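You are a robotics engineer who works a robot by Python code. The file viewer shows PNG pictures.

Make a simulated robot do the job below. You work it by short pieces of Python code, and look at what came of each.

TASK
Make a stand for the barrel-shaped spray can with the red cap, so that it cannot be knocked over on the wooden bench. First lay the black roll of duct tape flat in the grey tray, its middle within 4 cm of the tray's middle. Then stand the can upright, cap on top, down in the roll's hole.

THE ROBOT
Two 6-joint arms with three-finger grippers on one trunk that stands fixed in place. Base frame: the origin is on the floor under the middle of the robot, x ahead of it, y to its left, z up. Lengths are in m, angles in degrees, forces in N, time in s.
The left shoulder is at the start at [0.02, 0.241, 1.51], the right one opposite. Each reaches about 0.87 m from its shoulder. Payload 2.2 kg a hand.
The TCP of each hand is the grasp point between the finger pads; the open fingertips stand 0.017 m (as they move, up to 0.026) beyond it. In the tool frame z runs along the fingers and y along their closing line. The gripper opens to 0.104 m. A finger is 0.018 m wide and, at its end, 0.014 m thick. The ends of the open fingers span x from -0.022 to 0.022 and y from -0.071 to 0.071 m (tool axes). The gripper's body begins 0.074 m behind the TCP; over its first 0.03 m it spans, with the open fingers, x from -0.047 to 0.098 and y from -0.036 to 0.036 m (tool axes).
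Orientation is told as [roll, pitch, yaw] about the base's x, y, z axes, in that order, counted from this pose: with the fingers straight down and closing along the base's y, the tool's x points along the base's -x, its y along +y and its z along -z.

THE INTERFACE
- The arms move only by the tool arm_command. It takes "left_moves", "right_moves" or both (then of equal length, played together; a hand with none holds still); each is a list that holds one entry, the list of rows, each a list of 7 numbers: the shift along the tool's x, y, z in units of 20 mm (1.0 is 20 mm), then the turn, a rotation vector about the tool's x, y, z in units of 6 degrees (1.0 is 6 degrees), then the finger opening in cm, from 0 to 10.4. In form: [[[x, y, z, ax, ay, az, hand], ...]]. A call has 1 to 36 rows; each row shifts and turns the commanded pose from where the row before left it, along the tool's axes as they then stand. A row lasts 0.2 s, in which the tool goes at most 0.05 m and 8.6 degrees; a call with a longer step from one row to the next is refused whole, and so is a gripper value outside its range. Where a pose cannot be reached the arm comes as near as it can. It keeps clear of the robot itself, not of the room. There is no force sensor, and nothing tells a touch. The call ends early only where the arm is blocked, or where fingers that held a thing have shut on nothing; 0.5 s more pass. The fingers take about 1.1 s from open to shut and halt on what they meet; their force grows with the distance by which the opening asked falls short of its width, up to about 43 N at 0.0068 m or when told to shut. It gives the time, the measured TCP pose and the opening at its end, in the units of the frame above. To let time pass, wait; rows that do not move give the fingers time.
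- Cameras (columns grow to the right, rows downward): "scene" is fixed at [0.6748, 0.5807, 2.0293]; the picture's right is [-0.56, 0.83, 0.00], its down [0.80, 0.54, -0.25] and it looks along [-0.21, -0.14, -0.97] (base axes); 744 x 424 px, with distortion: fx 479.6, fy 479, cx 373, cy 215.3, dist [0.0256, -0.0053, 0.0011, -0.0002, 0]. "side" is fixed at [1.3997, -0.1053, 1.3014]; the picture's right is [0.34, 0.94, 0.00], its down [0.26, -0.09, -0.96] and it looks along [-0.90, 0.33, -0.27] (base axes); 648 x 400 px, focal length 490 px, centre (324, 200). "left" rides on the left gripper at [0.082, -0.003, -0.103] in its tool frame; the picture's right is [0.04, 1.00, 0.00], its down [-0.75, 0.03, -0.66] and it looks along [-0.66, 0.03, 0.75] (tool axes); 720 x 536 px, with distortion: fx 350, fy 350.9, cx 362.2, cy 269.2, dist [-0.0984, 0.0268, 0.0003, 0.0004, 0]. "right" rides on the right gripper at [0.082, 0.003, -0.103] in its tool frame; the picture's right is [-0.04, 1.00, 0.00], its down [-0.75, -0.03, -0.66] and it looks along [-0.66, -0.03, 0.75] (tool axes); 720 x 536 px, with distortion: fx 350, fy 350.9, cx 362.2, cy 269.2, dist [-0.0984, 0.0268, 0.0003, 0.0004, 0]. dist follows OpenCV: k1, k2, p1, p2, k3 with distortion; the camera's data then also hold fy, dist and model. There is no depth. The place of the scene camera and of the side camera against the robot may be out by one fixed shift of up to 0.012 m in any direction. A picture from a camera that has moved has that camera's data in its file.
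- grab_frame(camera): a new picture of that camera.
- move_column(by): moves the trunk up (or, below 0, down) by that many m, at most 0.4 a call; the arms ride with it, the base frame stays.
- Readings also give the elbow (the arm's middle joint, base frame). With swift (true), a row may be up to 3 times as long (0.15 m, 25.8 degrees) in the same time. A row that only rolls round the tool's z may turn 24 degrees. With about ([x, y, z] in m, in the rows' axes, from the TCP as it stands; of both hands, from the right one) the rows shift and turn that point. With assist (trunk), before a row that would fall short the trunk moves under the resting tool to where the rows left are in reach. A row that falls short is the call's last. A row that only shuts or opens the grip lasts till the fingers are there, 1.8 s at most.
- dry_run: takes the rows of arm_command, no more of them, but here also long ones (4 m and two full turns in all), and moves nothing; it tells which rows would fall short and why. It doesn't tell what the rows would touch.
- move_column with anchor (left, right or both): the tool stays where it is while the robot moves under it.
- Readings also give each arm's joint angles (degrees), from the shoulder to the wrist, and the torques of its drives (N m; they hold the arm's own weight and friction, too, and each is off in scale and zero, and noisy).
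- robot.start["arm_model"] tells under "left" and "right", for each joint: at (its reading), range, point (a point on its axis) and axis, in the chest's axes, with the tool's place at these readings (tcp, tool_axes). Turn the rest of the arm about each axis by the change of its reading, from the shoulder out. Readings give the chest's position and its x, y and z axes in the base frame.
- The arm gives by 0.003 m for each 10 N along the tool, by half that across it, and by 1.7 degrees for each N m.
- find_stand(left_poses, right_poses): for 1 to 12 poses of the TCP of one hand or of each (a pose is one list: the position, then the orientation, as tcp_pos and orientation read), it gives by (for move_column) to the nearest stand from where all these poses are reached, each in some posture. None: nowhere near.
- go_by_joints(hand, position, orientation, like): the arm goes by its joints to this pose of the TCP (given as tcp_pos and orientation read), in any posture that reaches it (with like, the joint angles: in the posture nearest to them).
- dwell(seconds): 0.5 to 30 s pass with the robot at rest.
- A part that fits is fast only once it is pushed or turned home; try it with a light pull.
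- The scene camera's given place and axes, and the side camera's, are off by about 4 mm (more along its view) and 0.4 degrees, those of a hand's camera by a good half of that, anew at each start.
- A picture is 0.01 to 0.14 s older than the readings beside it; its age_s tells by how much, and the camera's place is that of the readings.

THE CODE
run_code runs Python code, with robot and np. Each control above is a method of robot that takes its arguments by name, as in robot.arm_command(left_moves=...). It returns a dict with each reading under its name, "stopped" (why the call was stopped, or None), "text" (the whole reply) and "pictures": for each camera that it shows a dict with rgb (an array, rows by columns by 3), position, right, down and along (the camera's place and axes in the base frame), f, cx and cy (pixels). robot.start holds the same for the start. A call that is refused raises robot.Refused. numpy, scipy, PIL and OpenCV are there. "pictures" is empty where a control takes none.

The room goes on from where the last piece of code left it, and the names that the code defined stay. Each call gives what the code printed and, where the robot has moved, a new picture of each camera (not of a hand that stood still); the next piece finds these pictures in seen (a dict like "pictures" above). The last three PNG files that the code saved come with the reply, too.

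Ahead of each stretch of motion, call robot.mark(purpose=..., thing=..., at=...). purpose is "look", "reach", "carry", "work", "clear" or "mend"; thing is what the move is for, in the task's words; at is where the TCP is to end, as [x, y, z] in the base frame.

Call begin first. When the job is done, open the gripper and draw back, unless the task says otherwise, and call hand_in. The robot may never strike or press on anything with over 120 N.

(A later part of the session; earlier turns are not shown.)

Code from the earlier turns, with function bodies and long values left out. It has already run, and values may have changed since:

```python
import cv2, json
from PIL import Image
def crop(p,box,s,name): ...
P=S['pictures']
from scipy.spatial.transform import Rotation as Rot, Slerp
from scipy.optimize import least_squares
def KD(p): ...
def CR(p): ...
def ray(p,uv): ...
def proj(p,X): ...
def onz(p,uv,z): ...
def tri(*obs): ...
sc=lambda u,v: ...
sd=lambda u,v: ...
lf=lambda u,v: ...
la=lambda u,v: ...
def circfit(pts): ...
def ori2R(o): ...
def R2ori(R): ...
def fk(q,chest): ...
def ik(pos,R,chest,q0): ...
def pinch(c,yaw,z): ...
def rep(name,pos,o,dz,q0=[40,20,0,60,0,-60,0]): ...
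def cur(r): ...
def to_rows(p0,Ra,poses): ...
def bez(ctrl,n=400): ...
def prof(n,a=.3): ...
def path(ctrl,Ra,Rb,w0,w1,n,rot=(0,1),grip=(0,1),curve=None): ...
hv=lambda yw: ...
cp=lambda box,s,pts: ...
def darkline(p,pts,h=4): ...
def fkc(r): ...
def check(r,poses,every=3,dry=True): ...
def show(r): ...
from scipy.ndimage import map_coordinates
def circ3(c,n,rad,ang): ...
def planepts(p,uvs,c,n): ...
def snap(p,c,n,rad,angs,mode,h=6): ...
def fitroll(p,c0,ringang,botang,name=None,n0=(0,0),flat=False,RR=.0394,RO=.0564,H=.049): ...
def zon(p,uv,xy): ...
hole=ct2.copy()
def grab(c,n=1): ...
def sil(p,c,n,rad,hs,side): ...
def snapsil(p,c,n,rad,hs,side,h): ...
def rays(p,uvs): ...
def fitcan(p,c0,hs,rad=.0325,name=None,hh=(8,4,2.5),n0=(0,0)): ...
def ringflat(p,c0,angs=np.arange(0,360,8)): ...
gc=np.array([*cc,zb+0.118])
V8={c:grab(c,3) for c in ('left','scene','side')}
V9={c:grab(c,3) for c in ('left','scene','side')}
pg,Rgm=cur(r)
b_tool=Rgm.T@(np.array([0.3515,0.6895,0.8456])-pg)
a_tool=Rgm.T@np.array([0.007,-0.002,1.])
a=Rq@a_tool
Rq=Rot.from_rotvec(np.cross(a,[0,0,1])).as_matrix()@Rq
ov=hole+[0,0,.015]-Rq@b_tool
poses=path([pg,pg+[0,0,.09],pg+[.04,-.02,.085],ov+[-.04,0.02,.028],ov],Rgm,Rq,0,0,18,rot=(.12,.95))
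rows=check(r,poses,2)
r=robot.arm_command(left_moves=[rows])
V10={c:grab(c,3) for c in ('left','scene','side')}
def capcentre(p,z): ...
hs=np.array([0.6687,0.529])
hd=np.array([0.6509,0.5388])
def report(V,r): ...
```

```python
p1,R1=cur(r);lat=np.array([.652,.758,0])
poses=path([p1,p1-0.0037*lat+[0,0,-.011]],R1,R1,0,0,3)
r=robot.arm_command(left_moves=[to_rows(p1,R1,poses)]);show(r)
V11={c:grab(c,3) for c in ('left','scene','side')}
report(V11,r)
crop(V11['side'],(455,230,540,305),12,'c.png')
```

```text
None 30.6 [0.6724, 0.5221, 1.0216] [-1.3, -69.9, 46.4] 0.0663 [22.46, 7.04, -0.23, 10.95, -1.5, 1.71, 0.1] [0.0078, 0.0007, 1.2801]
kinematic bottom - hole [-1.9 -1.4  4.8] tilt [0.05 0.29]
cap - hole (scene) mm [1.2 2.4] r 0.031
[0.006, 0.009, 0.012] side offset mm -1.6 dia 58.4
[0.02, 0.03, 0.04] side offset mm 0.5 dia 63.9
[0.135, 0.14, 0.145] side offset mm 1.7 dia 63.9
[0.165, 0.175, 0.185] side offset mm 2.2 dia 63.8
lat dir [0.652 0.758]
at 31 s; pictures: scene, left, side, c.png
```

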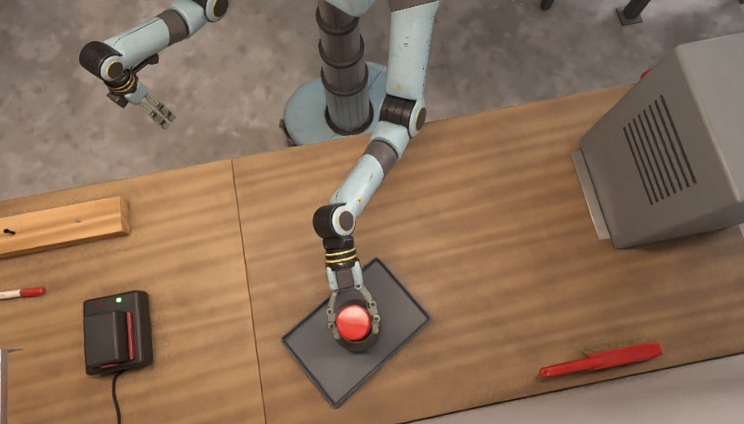

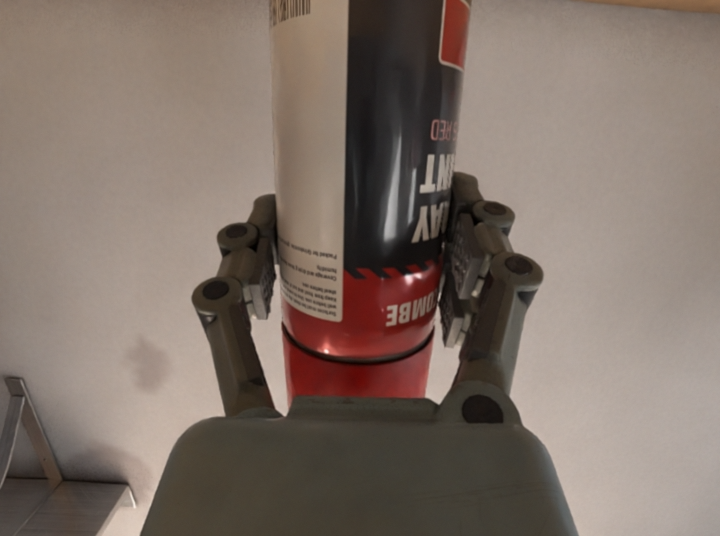

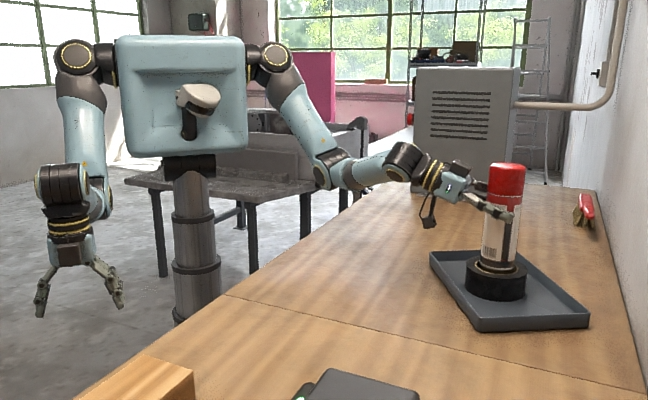

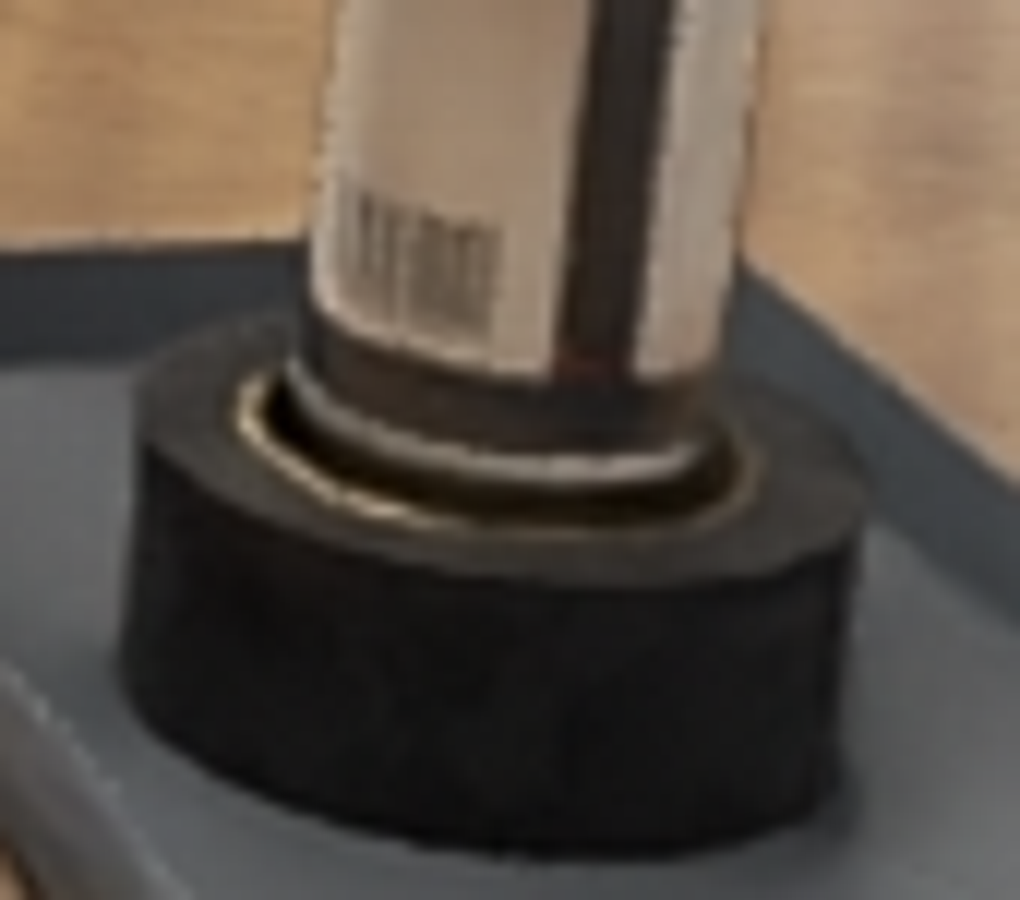

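```python
p1,R1=cur(r)
end=np.array([p1[0]+.0003,p1[1]-.0003,0.9672])
robot.mark(purpose='carry',thing='spray can with the red cap',at=[float(x) for x in end])
poses=path([p1,end],R1,R1,0,0,9)
r=robot.arm_command(left_moves=[to_rows(p1,R1,poses)]);show(r)
V12={c:grab(c,3) for c in ('left','scene','side')}
report(V12,r)
crop(V12['side'],(400,160,560,320),7,'c.png')
```

```text
None 32.6 [0.6733, 0.5207, 0.9689] [-1.4, -70.1, 46.5] 0.0663 [19.45, 6.6, 0.01, 9.36, -1.2, 0.81, 0.09] [0.0075, 0.0003, 1.2802]
kinematic bottom - hole [ -0.7  -2.5 -47.9] tilt [-0.12  0.17]
cap - hole (scene) mm [1.7 1.4] r 0.0309
[0.006, 0.009, 0.012] side offset mm -0.3 dia 63.4
[0.02, 0.03, 0.04] side offset mm -1.6 dia 64.4
[0.135, 0.14, 0.145] side offset mm 1.2 dia 63.7
[0.165, 0.175, 0.185] side offset mm 2.0 dia 63.8
lat dir [0.652 0.758]
at 33 s; pictures: scene, left, side, c.png
```

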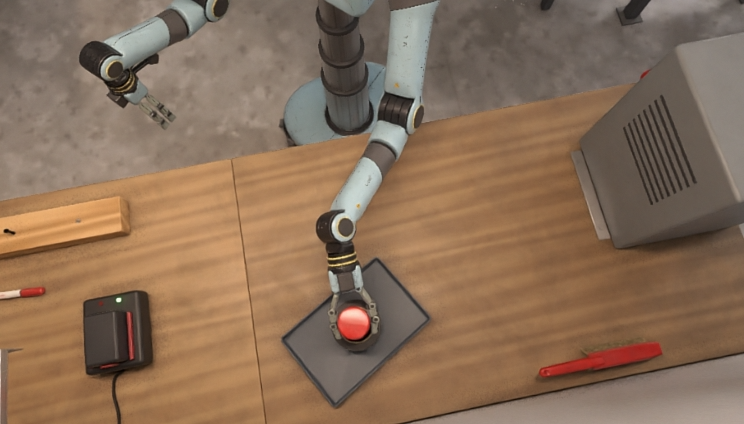

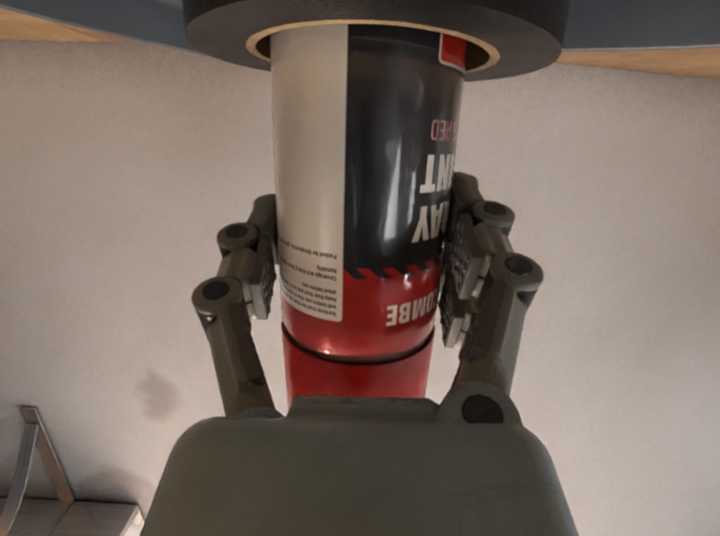

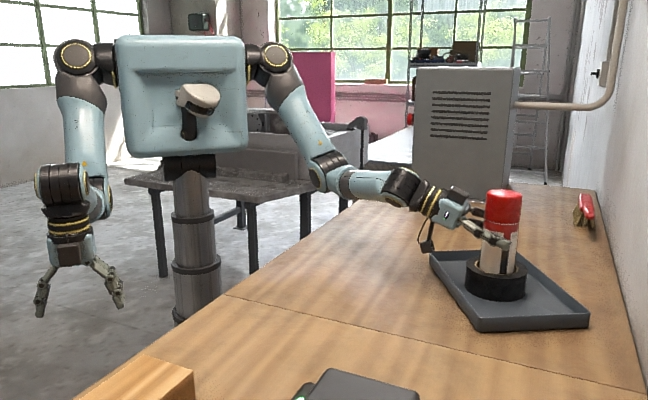

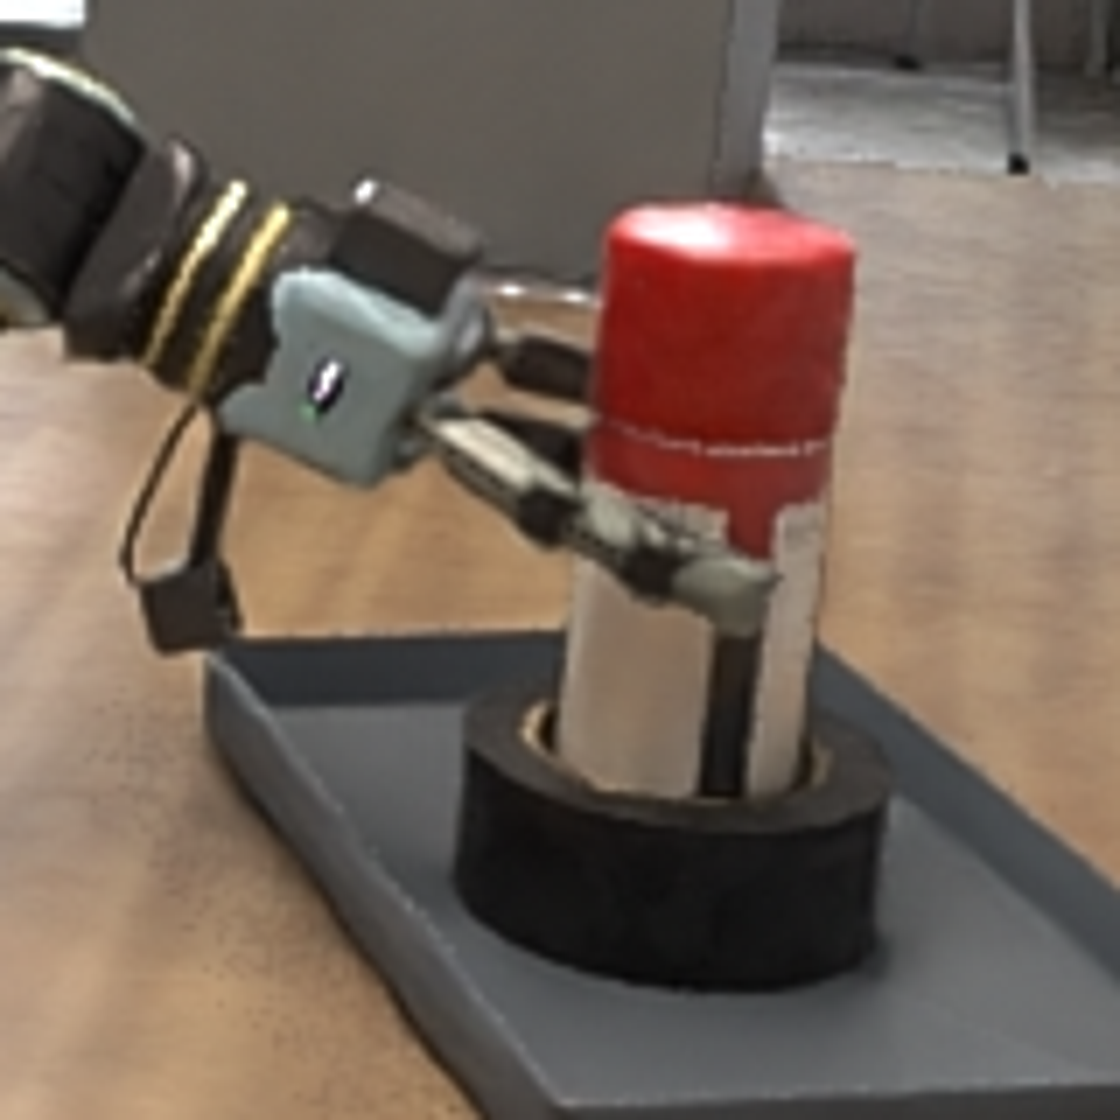

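```python
p1,R1=cur(r);back=p1-0.17*R1[:,2]+[0,0,.01]
poses=path([p1,back],R1,R1,10.4,10.4,8)
rows=check(r,poses,3)
robot.mark(purpose='clear',thing='spray can with the red cap',at=[float(x) for x in back])
r=robot.arm_command(left_moves=[[[0,0,0,0,0,0,10.4]]+rows]);show(r)
V13={c:grab(c,3) for c in ('left','scene','side')}
q=capcentre(V13['scene'],1.0485);print('cap - hole mm',((q[:2]-hs)*1000).round(1))
cs=[onz(V13['scene'],u,.876) for u in cp((275,250),6,[(609,40),(938,413),(362,948),(36,538)])]
print('tray middle',np.mean(cs,0).round(4),'roll - tray mm',((hs-np.mean(cs,0)[:2])*1000).round(1))
crop(V13['scene'],(275,250,440,415),6,'b.png')
crop(V13['side'],(400,160,600,340),6,'c.png')
Image.fromarray((V13['scene']['rgb']//2+P['scene']['rgb']//2)).resize((1488,848)).save('a.png')
```

```text
max step 27.8 mm 0.0 deg
0 [0.668 0.515 0.972] [ -1. -70.  47.] 10.4 [ 30.  17.   0.  73. -37. -51.  55.] 0.0 elb [0.213 0.339 1.007]
3 [0.617 0.464 1.003] [ -1. -70.  47.] 10.4 [ 22.  13.   0.  93. -36. -62.  49.] 0.0 elb [0.173 0.32  0.978]
6 [0.566 0.413 1.033] [ -1. -70.  47.] 10.4 [ 16.   7.   0. 108. -40. -70.  42.] 0.0 elb [0.143 0.28  0.958]
7 [0.56  0.408 1.037] [ -1. -70.  47.] 10.4 [ 16.   6.   0. 110. -41. -70.  41.] 0.0 elb [0.14  0.274 0.956]
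every row is in reach
None 35.4 [0.5598, 0.411, 1.0349] [-1.5, -70.2, 46.3] 0.1038 [14.78, 2.85, -0.06, 8.01, -1.06, 1.3, 0.08] [0.0073, 0.0003, 1.2801]
cap - hole mm [ 2.9 -0.3]
tray middle [0.6767 0.5349 0.876 ] roll - tray mm [-8.  -5.9]
at 35 s; pictures: scene, left, side, b.png, c.png, a.png
```

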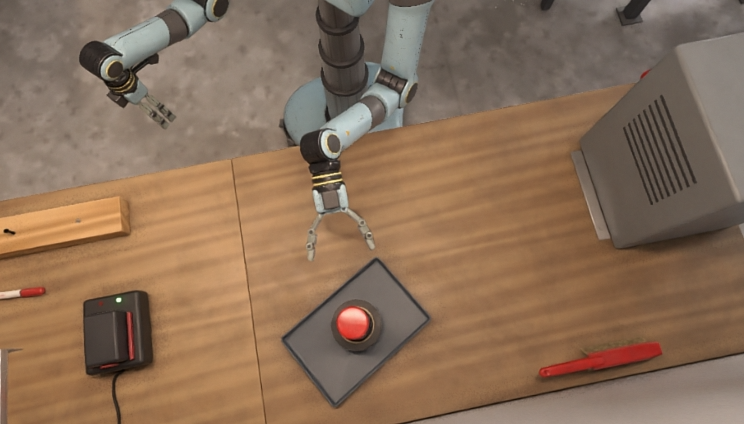

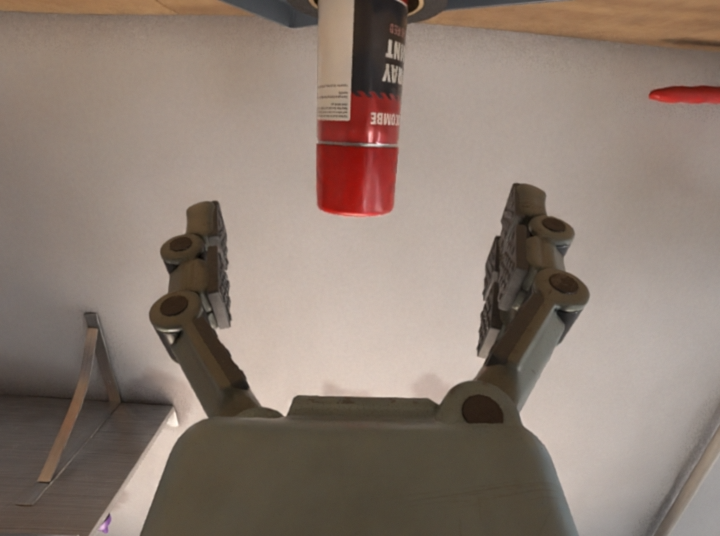

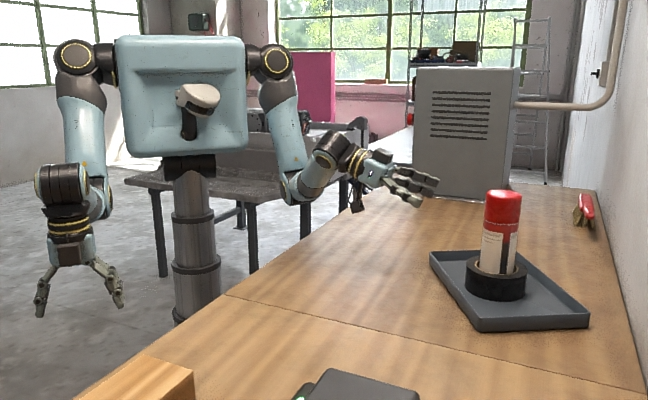

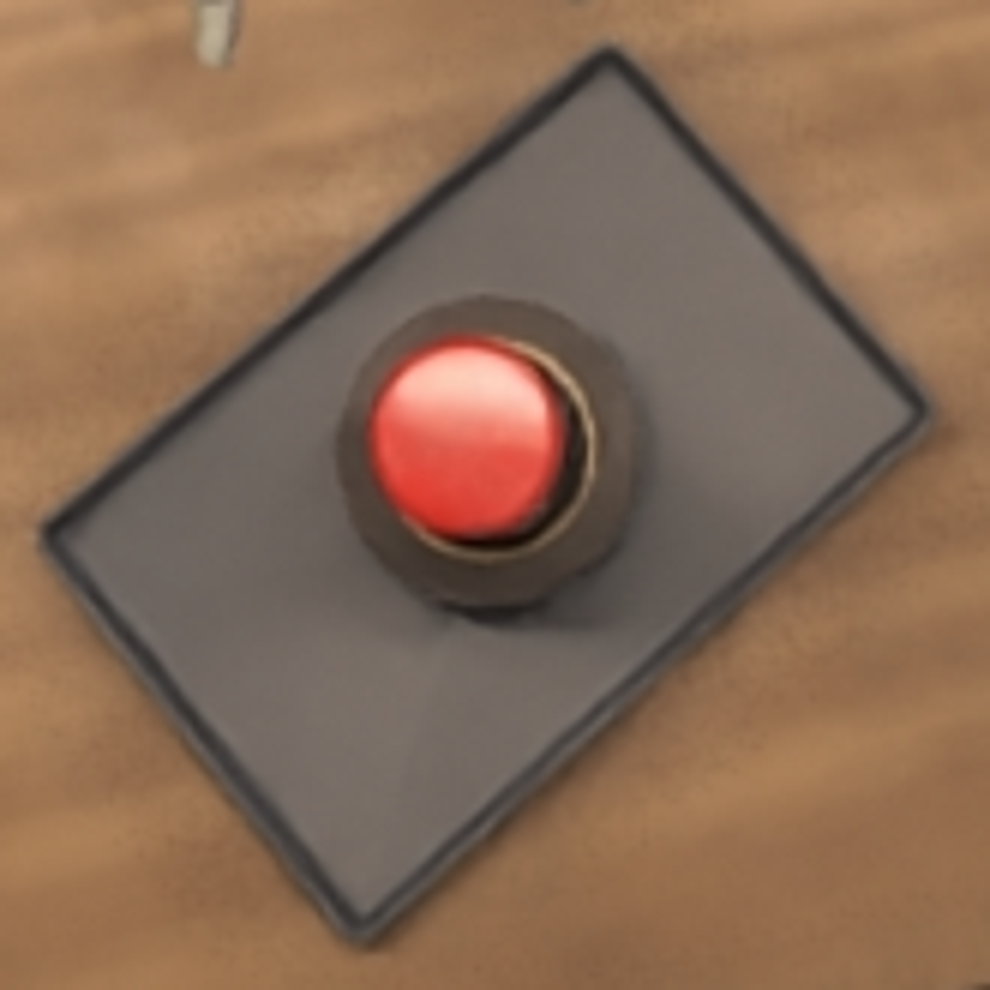

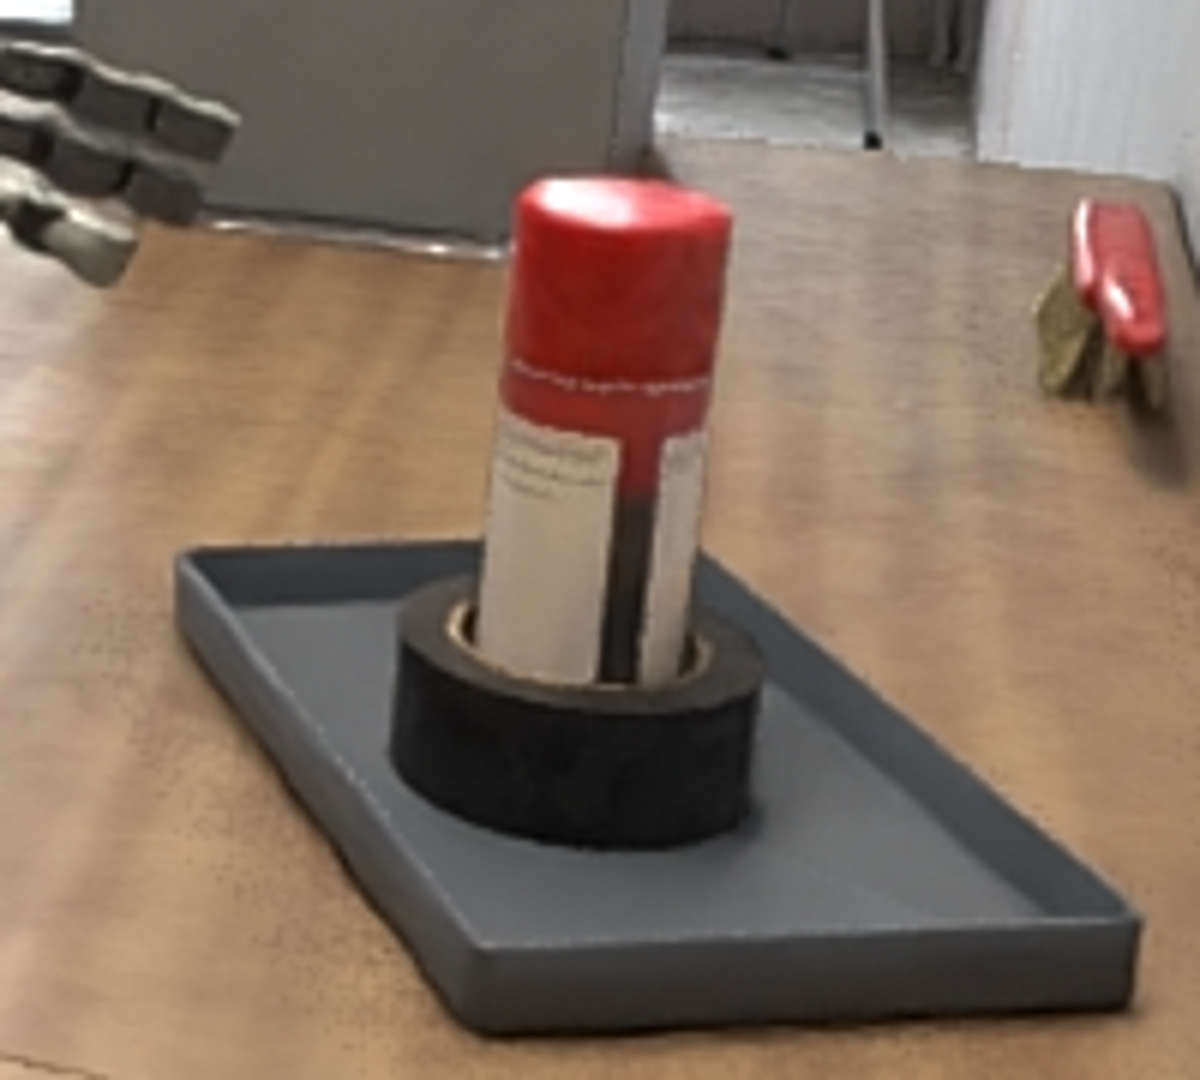

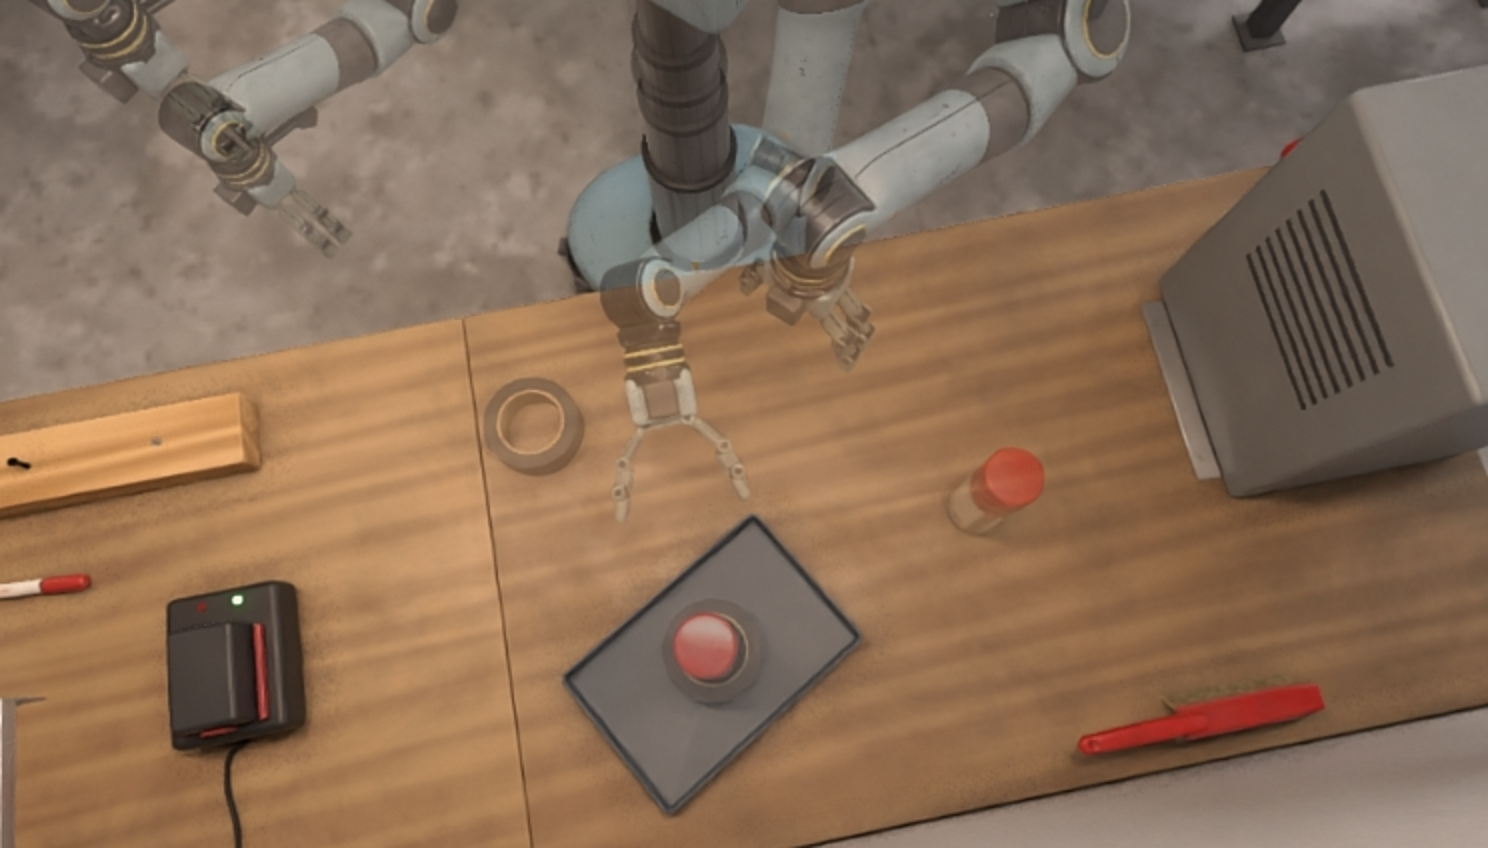

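Request:
hand_in()

```text
Handed in.
```

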